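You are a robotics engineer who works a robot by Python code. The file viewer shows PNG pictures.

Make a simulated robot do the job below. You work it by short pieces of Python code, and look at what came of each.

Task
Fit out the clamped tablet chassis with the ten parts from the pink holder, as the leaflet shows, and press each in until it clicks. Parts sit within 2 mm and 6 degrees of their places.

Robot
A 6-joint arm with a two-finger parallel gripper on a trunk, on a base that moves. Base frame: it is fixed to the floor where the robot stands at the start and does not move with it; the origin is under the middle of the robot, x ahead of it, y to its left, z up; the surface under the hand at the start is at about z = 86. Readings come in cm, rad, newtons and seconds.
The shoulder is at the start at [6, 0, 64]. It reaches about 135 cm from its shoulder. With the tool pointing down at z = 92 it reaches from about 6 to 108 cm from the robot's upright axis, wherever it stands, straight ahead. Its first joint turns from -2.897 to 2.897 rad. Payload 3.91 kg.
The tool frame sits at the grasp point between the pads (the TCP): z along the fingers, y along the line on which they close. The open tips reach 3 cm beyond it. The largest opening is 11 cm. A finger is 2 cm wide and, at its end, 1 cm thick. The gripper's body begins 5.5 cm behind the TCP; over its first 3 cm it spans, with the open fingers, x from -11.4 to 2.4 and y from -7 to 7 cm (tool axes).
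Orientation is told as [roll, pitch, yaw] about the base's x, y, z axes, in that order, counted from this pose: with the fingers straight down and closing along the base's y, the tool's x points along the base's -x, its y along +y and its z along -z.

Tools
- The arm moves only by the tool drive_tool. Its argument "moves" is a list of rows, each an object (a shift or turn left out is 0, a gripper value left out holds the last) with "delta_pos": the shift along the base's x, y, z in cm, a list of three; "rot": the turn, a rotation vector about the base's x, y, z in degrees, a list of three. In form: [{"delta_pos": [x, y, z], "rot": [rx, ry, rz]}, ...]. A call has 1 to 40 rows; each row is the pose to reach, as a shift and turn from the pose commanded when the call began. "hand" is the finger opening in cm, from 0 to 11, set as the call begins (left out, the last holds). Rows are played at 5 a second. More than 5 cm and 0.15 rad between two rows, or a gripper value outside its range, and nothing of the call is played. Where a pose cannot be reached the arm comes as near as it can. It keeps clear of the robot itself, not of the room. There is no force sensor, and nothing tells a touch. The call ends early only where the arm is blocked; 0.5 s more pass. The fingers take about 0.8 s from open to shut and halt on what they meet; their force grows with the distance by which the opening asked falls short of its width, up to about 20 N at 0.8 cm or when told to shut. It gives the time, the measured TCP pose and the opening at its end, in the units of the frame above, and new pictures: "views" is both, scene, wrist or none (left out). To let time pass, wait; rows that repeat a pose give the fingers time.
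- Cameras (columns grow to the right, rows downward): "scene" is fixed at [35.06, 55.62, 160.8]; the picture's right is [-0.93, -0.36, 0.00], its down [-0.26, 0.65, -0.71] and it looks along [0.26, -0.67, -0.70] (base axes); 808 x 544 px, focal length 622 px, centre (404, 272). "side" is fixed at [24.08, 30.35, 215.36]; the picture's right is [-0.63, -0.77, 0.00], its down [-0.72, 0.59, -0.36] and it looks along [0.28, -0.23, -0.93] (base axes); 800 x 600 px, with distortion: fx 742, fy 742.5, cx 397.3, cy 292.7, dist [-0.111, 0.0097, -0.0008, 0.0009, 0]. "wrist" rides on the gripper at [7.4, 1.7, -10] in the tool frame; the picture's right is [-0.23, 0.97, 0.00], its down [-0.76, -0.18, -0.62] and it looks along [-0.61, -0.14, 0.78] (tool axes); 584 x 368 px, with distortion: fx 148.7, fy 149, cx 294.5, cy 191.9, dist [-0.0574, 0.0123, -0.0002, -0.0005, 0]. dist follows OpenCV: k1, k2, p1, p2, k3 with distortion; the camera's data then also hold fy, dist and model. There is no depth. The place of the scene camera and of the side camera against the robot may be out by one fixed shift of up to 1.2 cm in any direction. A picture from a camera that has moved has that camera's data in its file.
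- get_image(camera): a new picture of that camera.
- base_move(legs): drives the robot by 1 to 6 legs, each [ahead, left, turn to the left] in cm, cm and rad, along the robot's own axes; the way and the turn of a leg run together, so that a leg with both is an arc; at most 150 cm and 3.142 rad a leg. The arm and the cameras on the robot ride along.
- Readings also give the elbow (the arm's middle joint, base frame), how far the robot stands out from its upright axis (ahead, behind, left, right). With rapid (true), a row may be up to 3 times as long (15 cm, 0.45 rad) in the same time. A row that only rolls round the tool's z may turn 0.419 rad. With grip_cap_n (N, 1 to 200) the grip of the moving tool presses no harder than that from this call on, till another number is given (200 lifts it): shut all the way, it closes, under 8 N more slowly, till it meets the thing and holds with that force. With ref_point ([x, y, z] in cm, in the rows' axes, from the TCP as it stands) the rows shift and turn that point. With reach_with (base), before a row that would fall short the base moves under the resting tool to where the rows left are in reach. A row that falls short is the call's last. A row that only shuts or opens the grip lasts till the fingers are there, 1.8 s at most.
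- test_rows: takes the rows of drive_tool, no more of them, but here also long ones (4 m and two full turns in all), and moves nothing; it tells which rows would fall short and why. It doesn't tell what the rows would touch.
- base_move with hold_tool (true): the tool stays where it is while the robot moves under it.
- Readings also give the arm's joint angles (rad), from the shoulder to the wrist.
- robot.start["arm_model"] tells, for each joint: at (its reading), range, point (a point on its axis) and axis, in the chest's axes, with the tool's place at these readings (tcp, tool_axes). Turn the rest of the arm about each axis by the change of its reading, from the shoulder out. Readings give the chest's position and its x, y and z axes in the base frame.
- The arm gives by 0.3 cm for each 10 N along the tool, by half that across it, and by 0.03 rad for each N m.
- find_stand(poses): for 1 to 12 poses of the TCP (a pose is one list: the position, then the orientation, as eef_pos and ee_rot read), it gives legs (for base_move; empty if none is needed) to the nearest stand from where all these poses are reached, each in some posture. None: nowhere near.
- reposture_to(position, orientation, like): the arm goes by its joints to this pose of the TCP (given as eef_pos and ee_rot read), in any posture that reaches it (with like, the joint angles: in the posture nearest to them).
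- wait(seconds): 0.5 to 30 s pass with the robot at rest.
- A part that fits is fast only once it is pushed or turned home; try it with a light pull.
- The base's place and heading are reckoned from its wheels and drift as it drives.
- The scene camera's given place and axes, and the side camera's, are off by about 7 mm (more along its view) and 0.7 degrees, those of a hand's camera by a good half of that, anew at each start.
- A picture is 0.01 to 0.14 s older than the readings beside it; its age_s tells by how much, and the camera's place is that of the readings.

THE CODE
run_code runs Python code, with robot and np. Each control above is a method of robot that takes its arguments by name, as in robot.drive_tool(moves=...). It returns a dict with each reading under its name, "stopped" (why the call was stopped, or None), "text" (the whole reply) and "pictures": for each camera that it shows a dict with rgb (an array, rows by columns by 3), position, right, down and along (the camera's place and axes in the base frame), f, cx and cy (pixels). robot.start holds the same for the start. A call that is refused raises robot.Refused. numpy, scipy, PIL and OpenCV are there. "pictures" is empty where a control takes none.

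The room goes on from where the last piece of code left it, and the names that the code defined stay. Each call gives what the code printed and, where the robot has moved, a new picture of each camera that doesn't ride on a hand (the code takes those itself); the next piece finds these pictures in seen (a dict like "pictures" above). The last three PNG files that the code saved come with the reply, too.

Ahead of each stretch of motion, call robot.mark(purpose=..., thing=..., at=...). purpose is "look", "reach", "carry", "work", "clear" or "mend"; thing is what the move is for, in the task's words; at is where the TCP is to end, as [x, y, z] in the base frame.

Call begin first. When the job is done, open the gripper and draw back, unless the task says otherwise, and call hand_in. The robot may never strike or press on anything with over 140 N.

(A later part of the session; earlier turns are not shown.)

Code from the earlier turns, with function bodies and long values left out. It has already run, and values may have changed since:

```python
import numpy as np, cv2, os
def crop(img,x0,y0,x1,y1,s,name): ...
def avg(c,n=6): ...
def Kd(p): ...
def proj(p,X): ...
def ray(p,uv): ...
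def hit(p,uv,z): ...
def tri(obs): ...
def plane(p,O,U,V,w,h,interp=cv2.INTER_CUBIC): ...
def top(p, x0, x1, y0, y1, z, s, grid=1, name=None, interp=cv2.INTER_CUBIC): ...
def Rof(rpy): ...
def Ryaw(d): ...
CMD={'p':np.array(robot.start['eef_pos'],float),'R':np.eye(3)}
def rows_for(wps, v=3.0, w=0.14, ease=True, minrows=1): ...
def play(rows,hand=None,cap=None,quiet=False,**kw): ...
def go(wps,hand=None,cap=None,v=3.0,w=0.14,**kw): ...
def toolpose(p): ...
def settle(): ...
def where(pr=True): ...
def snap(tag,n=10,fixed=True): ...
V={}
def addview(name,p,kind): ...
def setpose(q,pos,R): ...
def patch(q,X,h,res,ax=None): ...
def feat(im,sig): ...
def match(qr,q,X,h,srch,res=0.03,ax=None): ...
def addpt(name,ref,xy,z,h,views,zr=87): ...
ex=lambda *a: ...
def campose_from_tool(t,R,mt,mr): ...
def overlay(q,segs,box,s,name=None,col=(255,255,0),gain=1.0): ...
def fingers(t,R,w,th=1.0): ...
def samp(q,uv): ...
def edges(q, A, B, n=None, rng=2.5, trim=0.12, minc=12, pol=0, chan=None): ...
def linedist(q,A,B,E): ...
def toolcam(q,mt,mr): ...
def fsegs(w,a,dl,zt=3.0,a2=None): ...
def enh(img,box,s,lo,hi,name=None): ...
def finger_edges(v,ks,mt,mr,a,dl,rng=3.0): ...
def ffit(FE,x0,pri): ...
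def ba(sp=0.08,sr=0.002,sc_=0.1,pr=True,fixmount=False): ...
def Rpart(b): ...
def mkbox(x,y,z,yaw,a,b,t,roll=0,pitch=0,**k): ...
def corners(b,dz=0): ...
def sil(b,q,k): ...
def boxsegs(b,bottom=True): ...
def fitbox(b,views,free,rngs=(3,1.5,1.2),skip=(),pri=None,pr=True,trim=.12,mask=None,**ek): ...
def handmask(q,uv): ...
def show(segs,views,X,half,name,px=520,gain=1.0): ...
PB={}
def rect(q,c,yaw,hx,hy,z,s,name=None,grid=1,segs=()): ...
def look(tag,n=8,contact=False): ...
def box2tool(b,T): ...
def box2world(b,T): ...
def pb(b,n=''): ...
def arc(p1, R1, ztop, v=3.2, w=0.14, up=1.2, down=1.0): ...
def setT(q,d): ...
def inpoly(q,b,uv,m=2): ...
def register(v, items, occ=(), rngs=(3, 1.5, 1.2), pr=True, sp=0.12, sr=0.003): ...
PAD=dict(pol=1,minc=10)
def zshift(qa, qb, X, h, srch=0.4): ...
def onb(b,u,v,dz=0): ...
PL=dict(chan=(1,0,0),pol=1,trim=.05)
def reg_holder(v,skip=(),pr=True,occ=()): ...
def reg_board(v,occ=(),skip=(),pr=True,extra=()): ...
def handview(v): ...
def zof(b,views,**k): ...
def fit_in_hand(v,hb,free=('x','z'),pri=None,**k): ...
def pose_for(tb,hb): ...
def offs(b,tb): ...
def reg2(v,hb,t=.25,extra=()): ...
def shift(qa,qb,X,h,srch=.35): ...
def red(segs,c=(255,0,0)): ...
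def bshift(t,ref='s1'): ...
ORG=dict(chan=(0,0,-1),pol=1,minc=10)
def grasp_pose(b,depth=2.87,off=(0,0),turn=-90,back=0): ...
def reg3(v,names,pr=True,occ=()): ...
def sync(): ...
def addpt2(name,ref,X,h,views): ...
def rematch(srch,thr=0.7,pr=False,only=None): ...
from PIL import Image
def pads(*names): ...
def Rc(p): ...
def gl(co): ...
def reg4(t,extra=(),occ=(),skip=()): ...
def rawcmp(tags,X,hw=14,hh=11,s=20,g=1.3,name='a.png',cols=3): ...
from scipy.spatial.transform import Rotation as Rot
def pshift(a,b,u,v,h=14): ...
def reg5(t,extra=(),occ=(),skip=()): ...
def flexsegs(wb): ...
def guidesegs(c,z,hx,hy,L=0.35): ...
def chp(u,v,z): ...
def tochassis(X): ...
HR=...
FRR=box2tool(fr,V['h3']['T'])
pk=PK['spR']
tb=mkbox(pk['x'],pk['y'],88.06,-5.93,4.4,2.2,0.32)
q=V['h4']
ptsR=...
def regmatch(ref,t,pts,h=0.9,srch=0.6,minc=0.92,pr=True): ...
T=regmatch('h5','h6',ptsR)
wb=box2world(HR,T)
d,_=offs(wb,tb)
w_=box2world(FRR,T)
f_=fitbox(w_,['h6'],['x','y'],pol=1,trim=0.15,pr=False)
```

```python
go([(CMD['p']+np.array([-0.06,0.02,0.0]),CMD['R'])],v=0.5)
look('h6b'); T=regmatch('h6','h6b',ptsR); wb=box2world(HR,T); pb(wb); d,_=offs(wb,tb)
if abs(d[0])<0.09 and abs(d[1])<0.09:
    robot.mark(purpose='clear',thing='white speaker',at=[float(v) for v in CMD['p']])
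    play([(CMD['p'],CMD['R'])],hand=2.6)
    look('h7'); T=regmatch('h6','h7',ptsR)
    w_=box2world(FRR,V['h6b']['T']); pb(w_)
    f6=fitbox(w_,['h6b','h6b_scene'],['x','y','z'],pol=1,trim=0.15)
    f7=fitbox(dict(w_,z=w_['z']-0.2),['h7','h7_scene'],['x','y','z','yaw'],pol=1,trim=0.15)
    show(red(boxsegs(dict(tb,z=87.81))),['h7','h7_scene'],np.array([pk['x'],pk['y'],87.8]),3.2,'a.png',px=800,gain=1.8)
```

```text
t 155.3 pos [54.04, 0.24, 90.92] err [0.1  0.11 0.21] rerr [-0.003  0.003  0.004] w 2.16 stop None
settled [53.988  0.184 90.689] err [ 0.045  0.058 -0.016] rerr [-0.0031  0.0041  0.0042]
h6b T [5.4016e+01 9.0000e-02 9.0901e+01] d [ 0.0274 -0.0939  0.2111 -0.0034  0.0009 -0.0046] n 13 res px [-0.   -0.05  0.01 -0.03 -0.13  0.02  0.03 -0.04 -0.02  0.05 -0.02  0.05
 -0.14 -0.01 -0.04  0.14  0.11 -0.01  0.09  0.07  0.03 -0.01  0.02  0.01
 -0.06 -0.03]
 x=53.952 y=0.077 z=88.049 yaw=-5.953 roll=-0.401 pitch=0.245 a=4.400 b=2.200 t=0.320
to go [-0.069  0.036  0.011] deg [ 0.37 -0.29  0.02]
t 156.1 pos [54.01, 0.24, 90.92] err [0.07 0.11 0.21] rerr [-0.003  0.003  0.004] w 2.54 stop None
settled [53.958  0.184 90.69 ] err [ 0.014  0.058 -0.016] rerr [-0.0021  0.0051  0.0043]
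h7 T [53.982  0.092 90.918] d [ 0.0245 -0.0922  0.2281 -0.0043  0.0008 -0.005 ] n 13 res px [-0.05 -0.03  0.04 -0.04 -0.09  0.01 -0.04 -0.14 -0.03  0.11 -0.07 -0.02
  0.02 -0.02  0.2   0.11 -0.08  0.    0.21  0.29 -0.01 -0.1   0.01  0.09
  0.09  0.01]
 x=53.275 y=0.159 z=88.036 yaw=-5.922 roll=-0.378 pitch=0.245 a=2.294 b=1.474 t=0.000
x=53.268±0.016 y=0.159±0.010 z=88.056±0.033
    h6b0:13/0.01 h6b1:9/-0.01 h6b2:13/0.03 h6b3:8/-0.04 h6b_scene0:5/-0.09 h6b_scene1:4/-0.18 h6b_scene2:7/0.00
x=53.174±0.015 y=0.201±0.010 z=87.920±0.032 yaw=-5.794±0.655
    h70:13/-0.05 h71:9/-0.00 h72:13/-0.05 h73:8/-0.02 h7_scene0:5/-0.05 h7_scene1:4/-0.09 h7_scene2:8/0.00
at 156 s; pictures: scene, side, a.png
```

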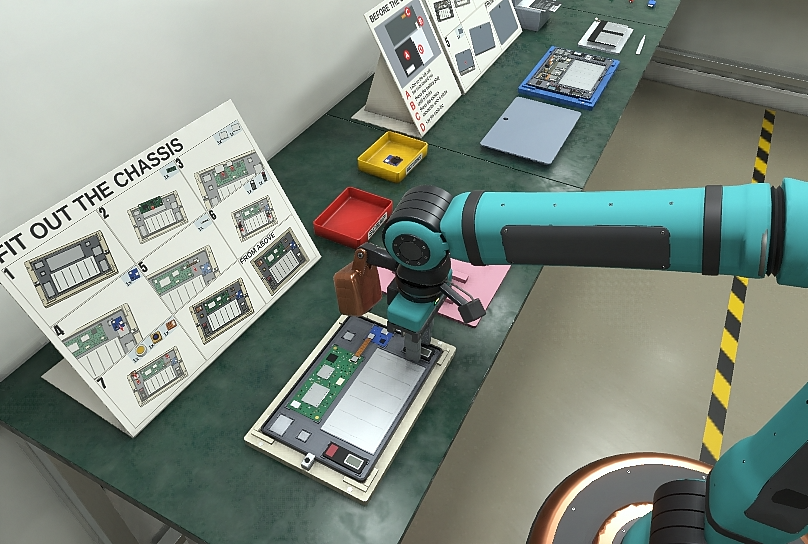

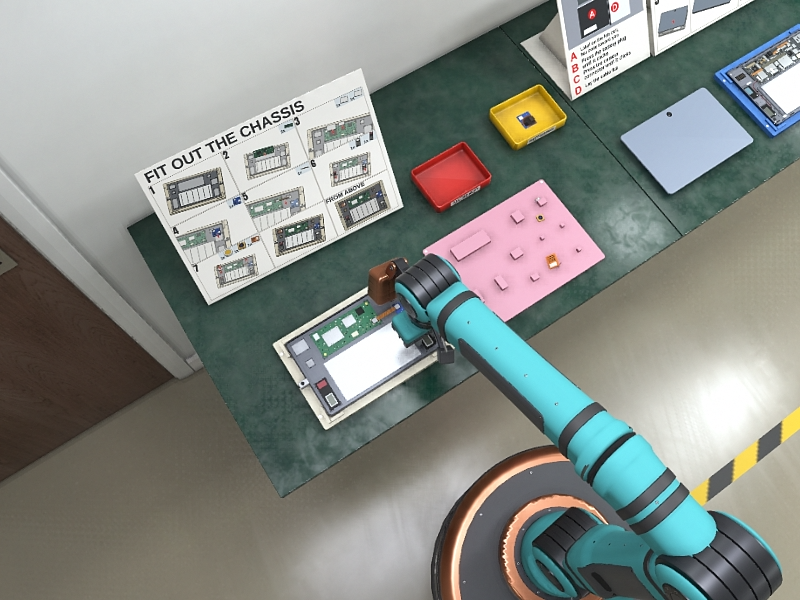

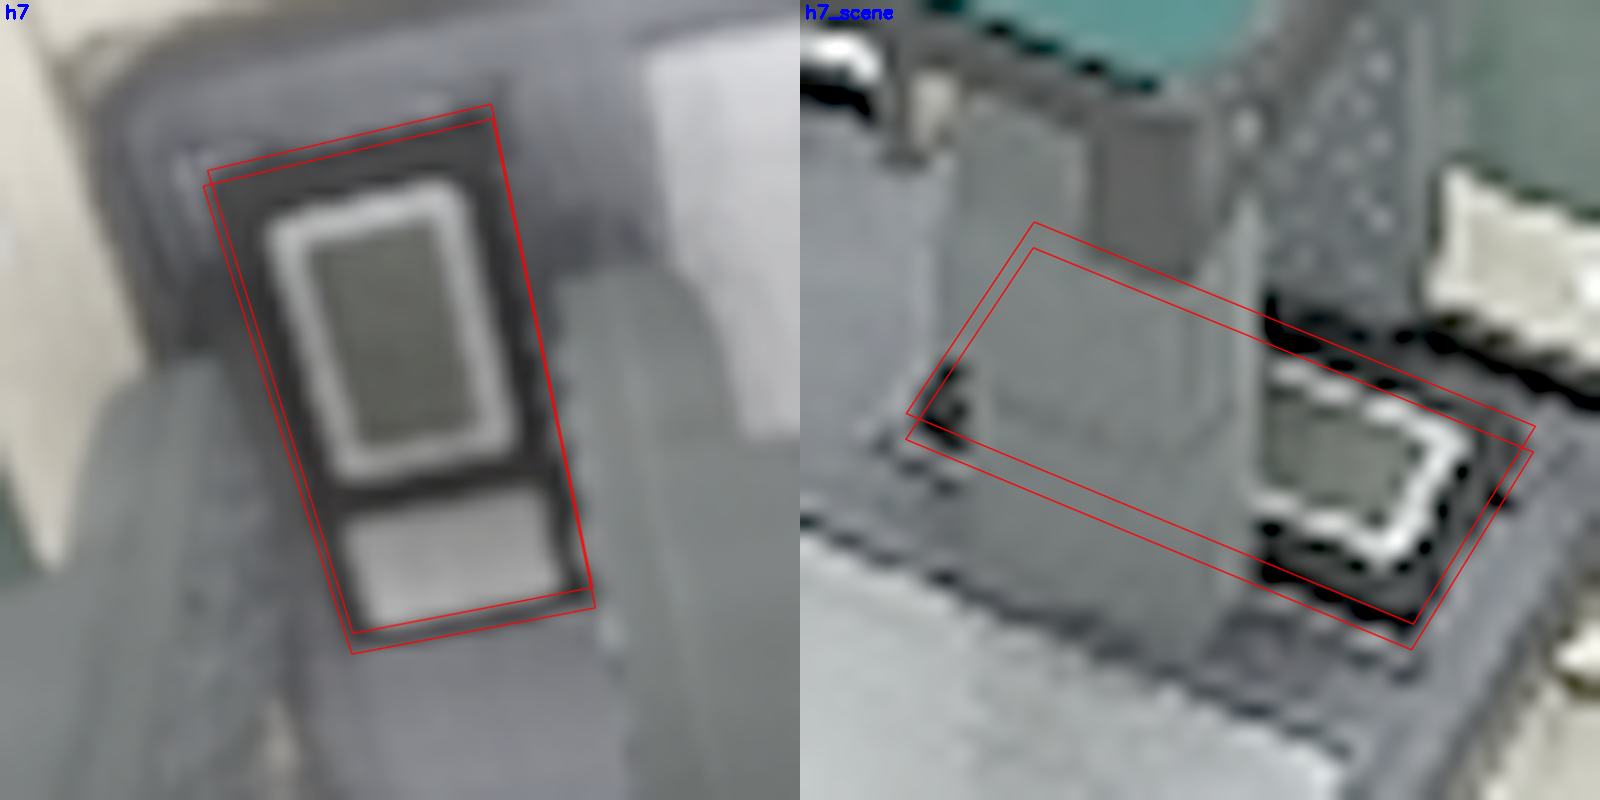

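```python
robot.mark(purpose='work',thing='white speaker',at=[53.87,0.11,90.82])
x,y=53.92,0.12; Rs=CMD['R']
play([(np.array([CMD['p'][0],CMD['p'][1],91.1]),Rs),(np.array([x,y,91.45]),Rs)])
play([(np.array([x,y,z]),Rs) for z in (91.4,91.15,90.85,90.55,90.25,90.02)],hand=0,cap=200)
look('h8',contact=True); T=regmatch('h7','h8',ptsR)
play([(np.array([x,y,z]),Rs) for z in (90.9,91.3)])
look('h9'); T=regmatch('h7','h9',ptsR)
for t in ['h7','h8','h9']:
    print(t,end=' '); fitbox(dict(f7,yaw=-5.93,roll=0,pitch=0),[t,t+'_scene'],['x','y','z'],pol=1,trim=0.15)
    print('   ',shift(V['h7_scene'],V[t+'_scene'],onb(f7,-0.9,0,0),0.7))
rawcmp(['h7_scene','h8_scene','h9_scene'],[53.6,0.2,87.8],hw=18,hh=16,s=15,g=1.6)
```

```text
t 156.8 pos [53.84, 0.19, 91.63] err [-0.08  0.07  0.18] rerr [-0.     0.005  0.004] w 2.54 stop None
t 158.5 pos [53.84, 0.22, 90.8] err [-0.08  0.1   0.78] rerr [-0.    -0.002  0.003] w 0.01 stop None
settled [53.936  0.229 90.819] err [0.016 0.109 0.799] rerr [ 0.0005 -0.0039  0.0027]
h8 T [5.3840e+01 7.7000e-02 9.0829e+01] d [-0.0954 -0.1524  0.0102 -0.0026  0.0029 -0.0028] n 12 res px [-0.25 -0.14  0.01 -0.03 -0.11  0.02  0.1   0.19  0.03  0.44 -0.11  0.
 -2.36 -1.96  0.03  0.01 -0.08 -0.26  0.03  0.03  0.23 -0.   -0.01  0.02]
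t 159.2 pos [53.8, 0.28, 91.71] err [-0.12  0.16  0.41] rerr [-0.    -0.002  0.003] w 0.01 stop None
settled [53.864  0.148 91.645] err [-0.056  0.028  0.345] rerr [ 0.0007 -0.0035  0.0037]
h9 T [5.3906e+01 4.4000e-02 9.1632e+01] d [ 0.042  -0.1037 -0.0127 -0.003   0.0021 -0.0041] n 11 res px [ 0.54 -0.3  -0.01 -0.01 -0.01  0.02  0.14  0.14 -0.13  0.02 -0.74 -0.45
  0.07  0.06 -0.01 -0.1   0.2   0.04 -0.07  0.05 -0.13 -0.07]
h7 x=53.174±0.015 y=0.200±0.010 z=87.919±0.032
    h70:13/-0.03 h71:9/-0.02 h72:13/-0.04 h73:8/-0.04 h7_scene0:5/-0.06 h7_scene1:4/-0.10 h7_scene2:8/0.03
     0.000 -0.001 (1.00)
h8 x=53.211±0.019 y=0.197±0.012 z=87.789±0.045
    h80:3/-0.06 h81:9/0.03 h82:3/-0.11 h8_scene0:8/0.46 h8_scene1:4/-0.20 h8_scene2:4/0.13
     0.010  0.071 (0.91)
h9 x=53.208±0.015 y=0.194±0.010 z=87.794±0.033
    h90:6/0.02 h91:9/0.03 h92:6/0.02 h9_scene0:8/0.00 h9_scene1:4/-0.21 h9_scene2:4/-0.02
     0.018  0.080 (0.91)
at 159 s; pictures: scene, side, a.png
```

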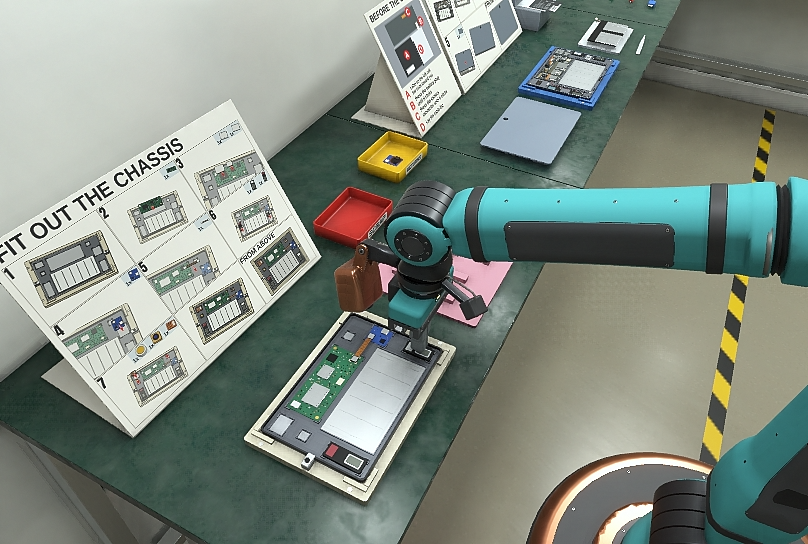

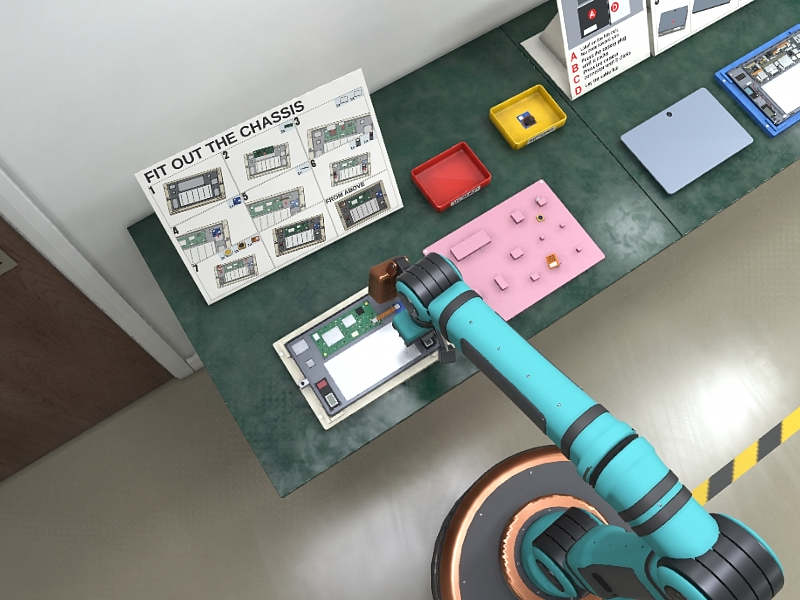

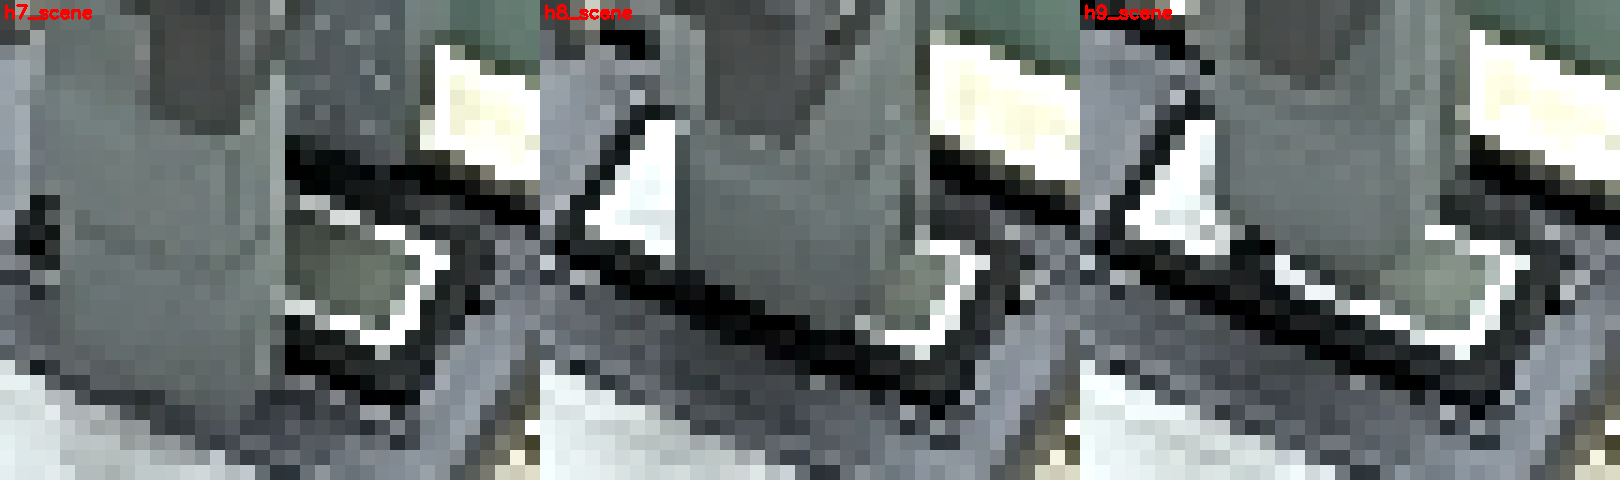

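```python
show([],['f1','f2','f3','u1','u2','u3','f9','h9_scene','h9_side'],np.array([61.7,-35.5,86.9]),1.6,'a.png',px=520)
show([],['f1','f2','f3','u1','u2','u3','h1','h9_scene','h9_side'],np.array([58.7,-33.15,86.7]),1.6,'b.png',px=520)
show([],['f1','f2','g1','h1','h3','h7','u3','h9_scene','h9_side'],np.array([50.3,-28.4,87.1]),2.2,'c.png',px=520)
```

```text
at 159 s; pictures: a.png, b.png, c.png
```

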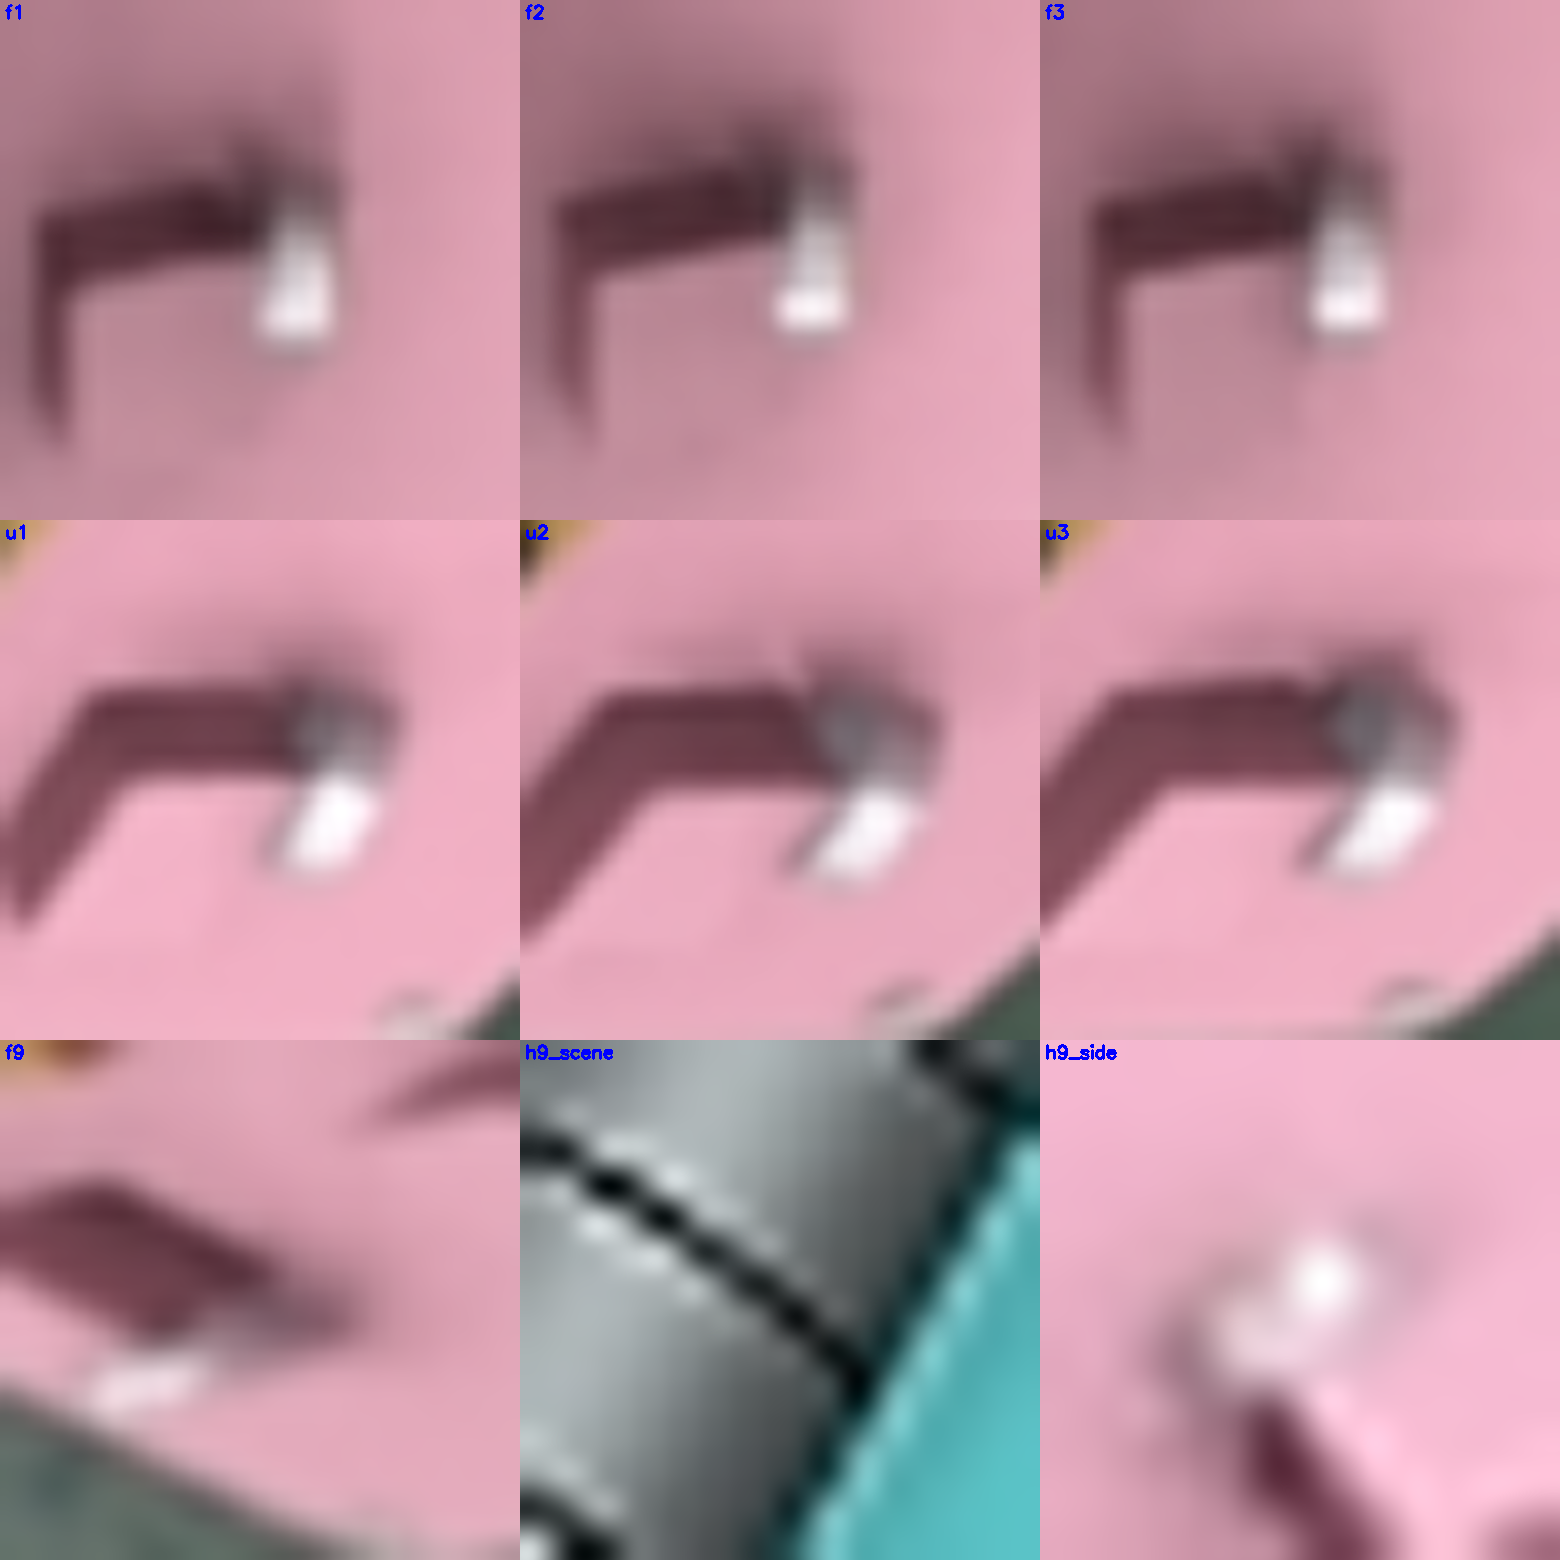

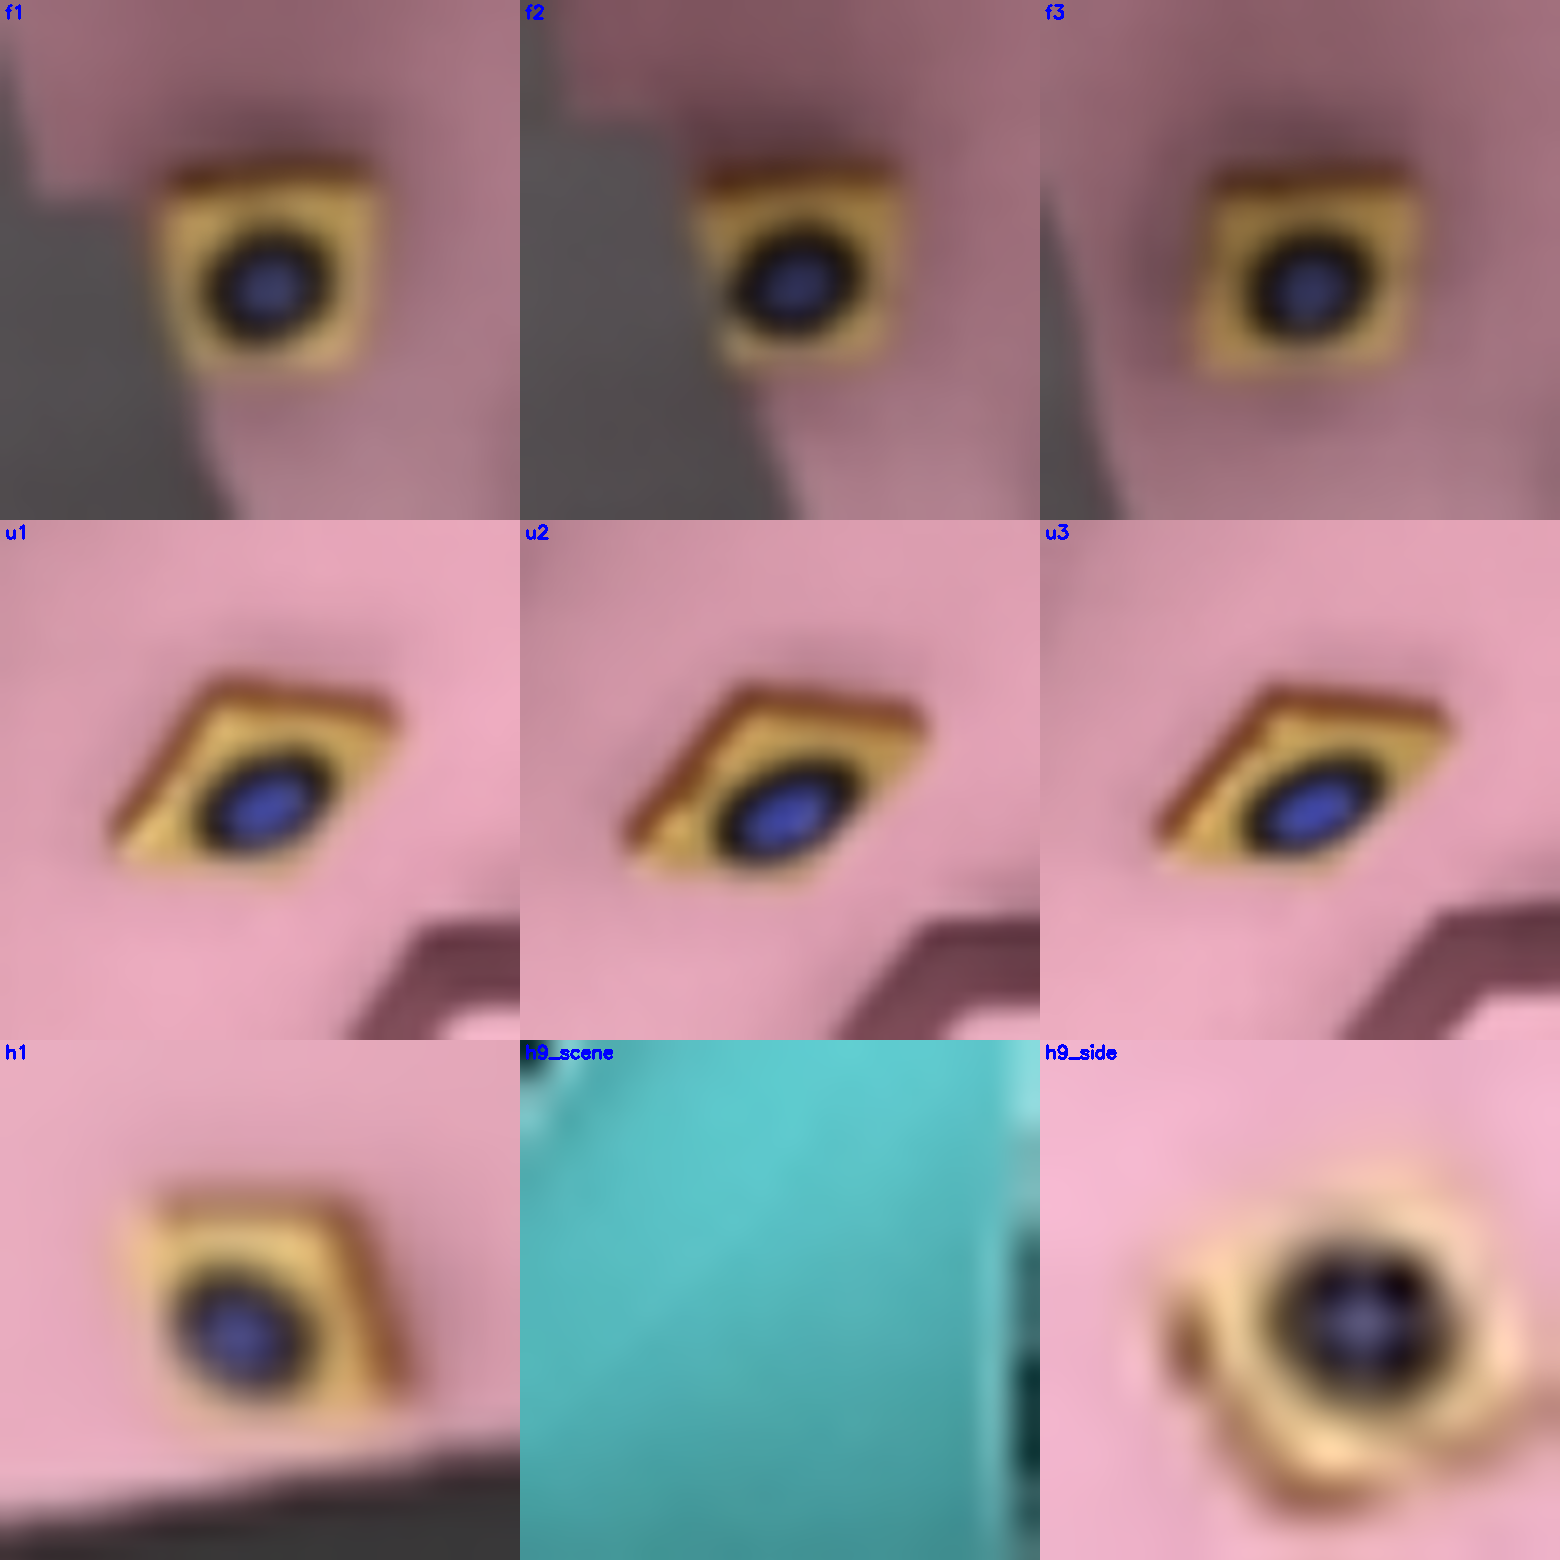

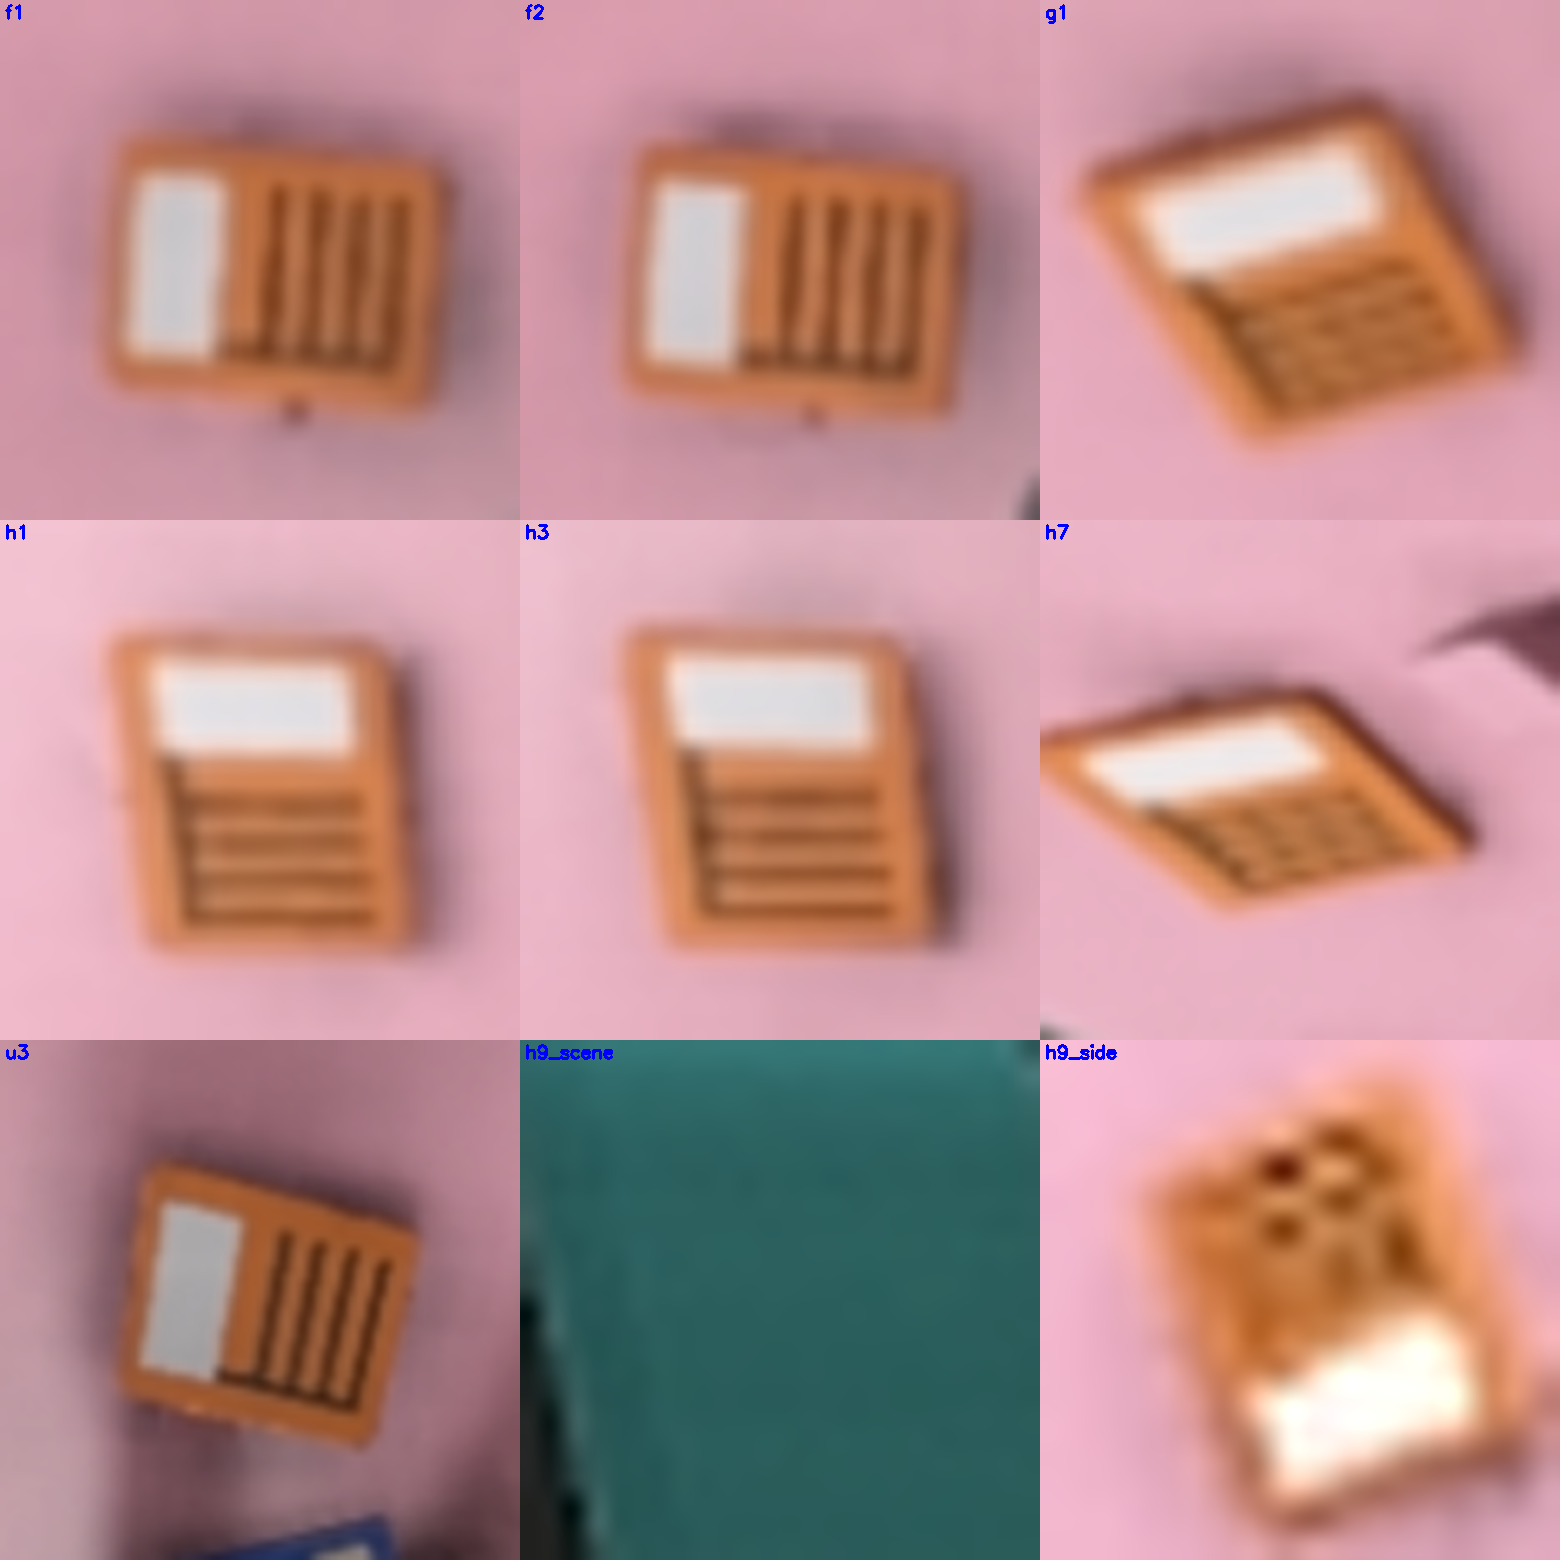

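```python
def tri2(pairs):
    M=np.zeros((3,3)); b_=np.zeros(3)
    for t,uv in pairs:
        q=V[t]; r_=np.ravel(ray(q,np.array(uv,float))); r_=r_/np.linalg.norm(r_); P_=np.eye(3)-np.outer(r_,r_); M+=P_; b_+=P_@q['position']
    return np.linalg.solve(M,b_)
LBL=tri2([('h9_scene',(133,437)),('h9_side',(208,304))]); LBR=tri2([('h9_scene',(322,257)),('h9_side',(403,207))]); LTR=tri2([('h9_scene',(231,99)),('h9_side',(360,69))])
print(LBL,LBR,LTR)
nL=np.cross(LBR-LBL,LTR-LBL); nL/=np.linalg.norm(nL); print(nL)
# orange box on the hand: corners in the picture of h9 / g7
for t,uv1,uv2 in [('f9',(280,303),(334,275))]:
    X=tri2([(t+'_scene',uv1),(t+'_side',uv2)]); T=V[t]['T']; print(X,T[1].T@(X-T[0]))
for P_ in [(78.1,17.5,96.2),(79,17.5,96.2),(81,17.5,105)]: print(P_,nL@(np.array(P_)-LBL))
bS=fitbox(PB['sim'],['f1','f2','f3','g1','g3','h1','h2','h3','u2','u3','v15_side','g9_scene'],['x','y','z','yaw','roll','pitch','a','b','t'],**ORG)
show(red(boxsegs(bS)),['f2','g1','h2','u3','g9_scene','h7'],np.array([50.3,-28.4,87.1]),2.2,'c.png',px=520)
```

```text
[84.72723972 27.15192165 85.91542072] [ 77.23802108 -13.98922402  86.41252842] [ 91.79483883 -16.20192932 112.5695495 ]
[-0.85640385  0.16182154  0.490292  ]
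[70.52898092  7.76752266 98.45575343] [8.08935424 5.95157767 6.7432694 ]
(78.1, 17.5, 96.2) 9.156151664693251
(79, 17.5, 96.2) 8.38538820338935
(81, 17.5, 105) 10.987150079959212
x=50.331±0.006 y=-28.445±0.009 z=87.096±0.016 yaw=-27.013±0.409 roll=-34.957±1.089 pitch=1.922±0.506 a=2.697±0.010 b=2.096±0.008 t=0.144±0.040
    f10:17/-0.17 f11:13/0.09 f12:15/-0.16 f13:13/0.14 f20:18/-0.25 f21:14/-0.22 f22:16/-0.08 f23:13/-0.01 f30:17/0.07 f31:14/-0.24 f32:16/-0.12 f33:13/0.13 g10:12/-0.12 g11:14/-0.01 g12:13/0.30 g13:12/-0.01 g30:12/-0.26 g31:14/0.04 g32:13/0.34 g33:13/0.01 h10:15/0.51 h11:14/0.03 h12:16/0.25 h13:13/-0.20 h20:12/0.65 h21:15/0.03 h22:17/0.23 h23:14/0.02 h30:13/0.69 h31:15/0.07 h32:17/0.24 h33:14/0.05 u20:26/0.23 u21:8/0.05 u22:18/-0.32 u23:21/0.00 u30:27/0.10 u31:17/-0.07 u32:18/-0.30 u33:21/-0.25 v15_side0:8/0.18 v15_side1:6/0.08 v15_side2:7/-0.26 v15_side3:6/-0.24 g9_scene0:8/-0.17 g9_scene1:7/-0.21 g9_scene2:4/-0.12 g9_scene3:7/-0.05
at 159 s; pictures: c.png
```

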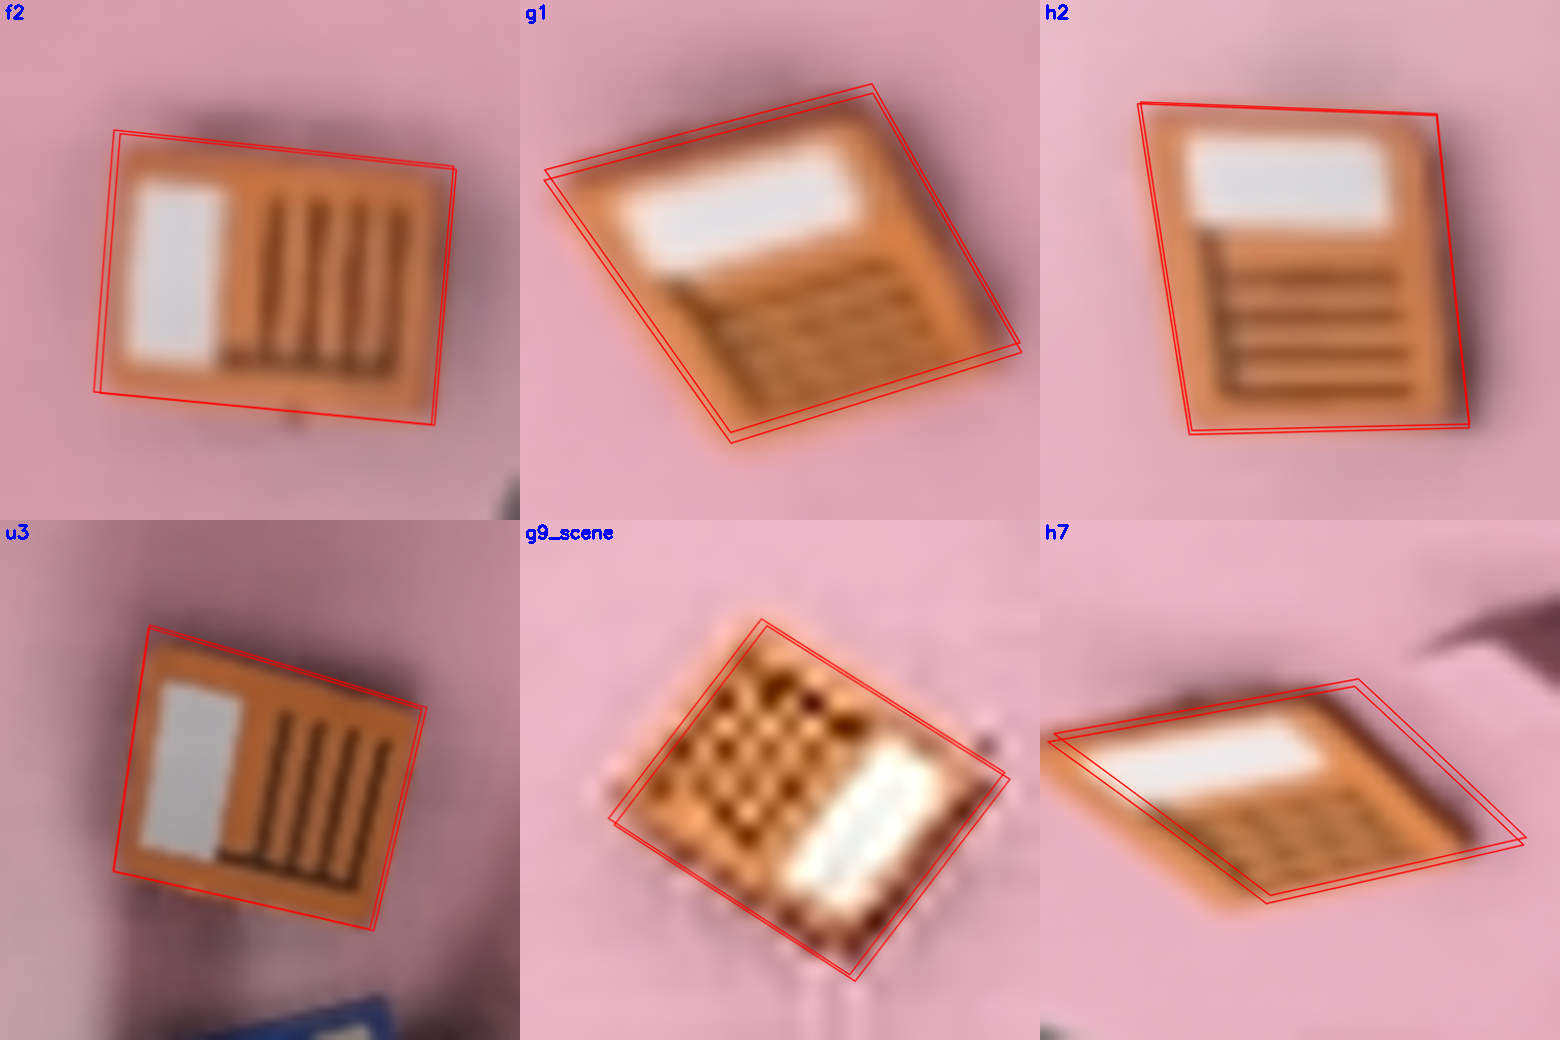

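```python
c=onb(bS,-0.75,0,0.05)
lab=dict(bS,x=c[0],y=c[1],z=c[2],a=0.7,b=1.5,t=0)
WL=dict(chan=(0,0,1),pol=1,trim=0.12,minc=15)
vsS=['f1','f2','f3','u1','u2','u3','t1','t2','g1','g3','h1','h2','h3','g9_scene','v15_side']
lab=fitbox(lab,vsS,['x','y','z','yaw','roll','pitch','a','b'],**WL)
lab2=fitbox(lab,['f1','f2','f3','u1','u2','u3','t1','t2','g9_scene'],['x','y','z','yaw','roll','pitch'],**WL)
show(red(boxsegs(lab,False)),['f2','g1','h2','u3','g9_scene','t1'],np.array([50.3,-28.4,87.1]),2.0,'c.png',px=520)
```

```text
x=49.670±0.003 y=-28.089±0.005 z=87.243±0.007 yaw=-22.254±0.884 roll=-33.354±1.065 pitch=-4.820±1.249 a=0.730±0.005 b=1.419±0.004
    f10:4/0.16 f11:9/0.00 f12:4/0.07 f13:9/0.00 f20:4/-0.03 f21:9/-0.13 f22:4/0.03 f23:9/0.12 f30:4/0.01 f31:9/-0.23 f32:4/-0.00 f33:9/0.17 u10:6/0.08 u11:13/0.00 u12:5/0.06 u13:12/0.00 u20:7/-0.01 u21:15/0.02 u22:7/-0.04 u23:15/-0.10 u30:7/-0.03 u31:15/0.43 u32:7/-0.03 u33:15/-0.50 t10:4/0.05 t11:7/-0.14 t12:4/-0.08 t13:7/-0.15 t20:2/0.10 t21:7/-0.19 t22:3/-0.05 g10:3/-0.00 g11:9/0.06 g12:3/0.16 g13:9/0.20 g30:3/0.01 g31:9/-0.21 g32:4/0.11 g33:9/0.27 h10:4/-0.07 h11:9/0.02 h12:4/-0.01 h13:9/-0.03 h20:4/-0.12 h21:10/0.16 h22:4/-0.04 h23:10/-0.09 h30:4/-0.05 h31:10/0.19 h32:4/-0.02 h33:10/-0.19 g9_scene0:3/0.20 g9_scene1:5/0.01 g9_scene2:3/-0.05 g9_scene3:5/0.24 v15_side0:3/0.23 v15_side1:4/-0.31 v15_side2:3/-0.36 v15_side3:4/0.46
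x=49.662±0.004 y=-28.102±0.005 z=87.217±0.010 yaw=-22.576±0.872 roll=-32.957±1.513 pitch=-4.592±1.288
    f10:4/0.17 f11:9/0.09 f12:4/0.07 f13:9/-0.09 f20:4/-0.02 f21:9/-0.04 f22:4/0.05 f23:9/0.01 f30:4/0.03 f31:9/-0.13 f32:4/0.02 f33:9/0.06 u10:6/0.09 u11:13/-0.03 u12:5/0.10 u13:12/0.05 u20:7/-0.00 u21:15/-0.02 u22:7/0.01 u23:15/-0.04 u30:7/-0.01 u31:15/0.38 u32:7/0.04 u33:15/-0.43 t10:4/0.01 t11:7/-0.18 t12:4/-0.01 t13:7/-0.09 t20:2/0.05 t21:7/-0.24 t22:3/0.03 g9_scene0:3/0.15 g9_scene1:5/-0.04 g9_scene2:3/-0.01 g9_scene3:4/0.31
at 159 s; pictures: c.png
```

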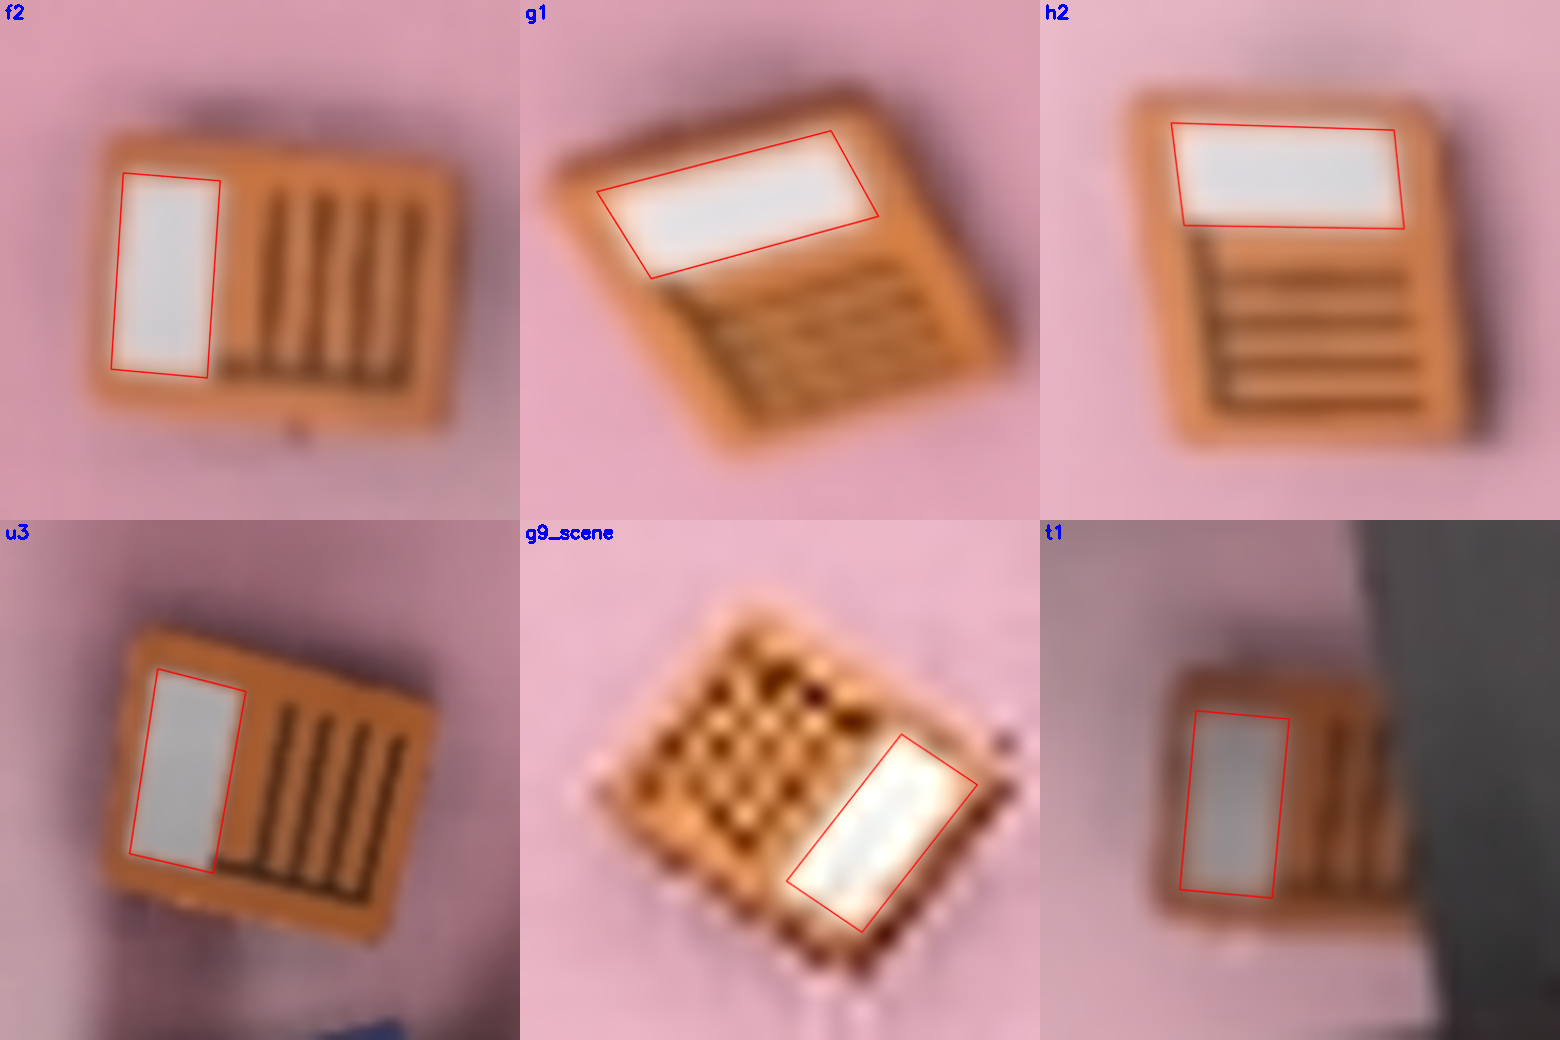

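```python
bS=mkbox(50.335,-28.41,87.20,-25.7,2.6,2.0,0.26,-33.0,0.0)
lab=fitbox(dict(lab2,yaw=-25.7,pitch=0,roll=-33),['f1','f2','f3','u1','u2','t1','t2','g9_scene','h1','h2','h3'],['x','y','z'],**WL,pr=False); pb(lab)
pg,Rg=grasp_pose(bS,depth=2.88,off=(0,-0.15),turn=-90); print(pg,np.round(Rg,3))
ph=pg+Rg@np.array([0,0,0.9])+np.array([0.05,0.0,-0.1])
rows=arc(ph,Rg,94.0,v=3.8,up=0.6)
print(len(rows)); 
def dry(rows):
    mv=[dict(delta_pos=[float(v) for v in p_-CMD['p']],rot=[float(v) for v in np.degrees(Rot.from_matrix(R_@CMD['R'].T).as_rotvec())]) for p_,R_ in rows]
    print(robot.test_rows(moves=mv)['text'][:600])
dry(rows)
robot.mark(purpose='reach',thing='orange module',at=[float(v) for v in pg])
play(rows,hand=3.7,cap=200)
look('k1')
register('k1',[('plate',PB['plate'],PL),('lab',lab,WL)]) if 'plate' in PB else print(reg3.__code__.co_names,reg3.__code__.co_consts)
T=V['k1']['T']; pb(box2tool(bS,T))
show(red(boxsegs(bS)+boxsegs(lab,False)),['k1','k1_scene'],np.array([50.3,-28.4,87.1]),3,'a.png',px=800)
Image.fromarray(V['k1']['rgb']).resize((1168,736),Image.LANCZOS).save('b.png')
```

```text
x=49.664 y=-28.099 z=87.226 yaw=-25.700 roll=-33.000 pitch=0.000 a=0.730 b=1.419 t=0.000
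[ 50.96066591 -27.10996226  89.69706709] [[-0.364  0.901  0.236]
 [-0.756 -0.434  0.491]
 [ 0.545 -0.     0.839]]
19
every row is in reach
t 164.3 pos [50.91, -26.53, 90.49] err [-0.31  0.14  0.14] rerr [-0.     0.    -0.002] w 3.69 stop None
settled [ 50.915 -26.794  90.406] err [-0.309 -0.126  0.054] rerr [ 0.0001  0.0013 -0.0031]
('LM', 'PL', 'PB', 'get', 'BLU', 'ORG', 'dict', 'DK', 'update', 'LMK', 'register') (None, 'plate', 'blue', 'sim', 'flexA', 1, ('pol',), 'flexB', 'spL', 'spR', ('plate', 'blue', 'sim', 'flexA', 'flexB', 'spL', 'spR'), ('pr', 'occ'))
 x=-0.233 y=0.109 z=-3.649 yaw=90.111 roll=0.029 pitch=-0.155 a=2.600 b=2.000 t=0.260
at 164 s; pictures: scene, side, a.png, b.png
```

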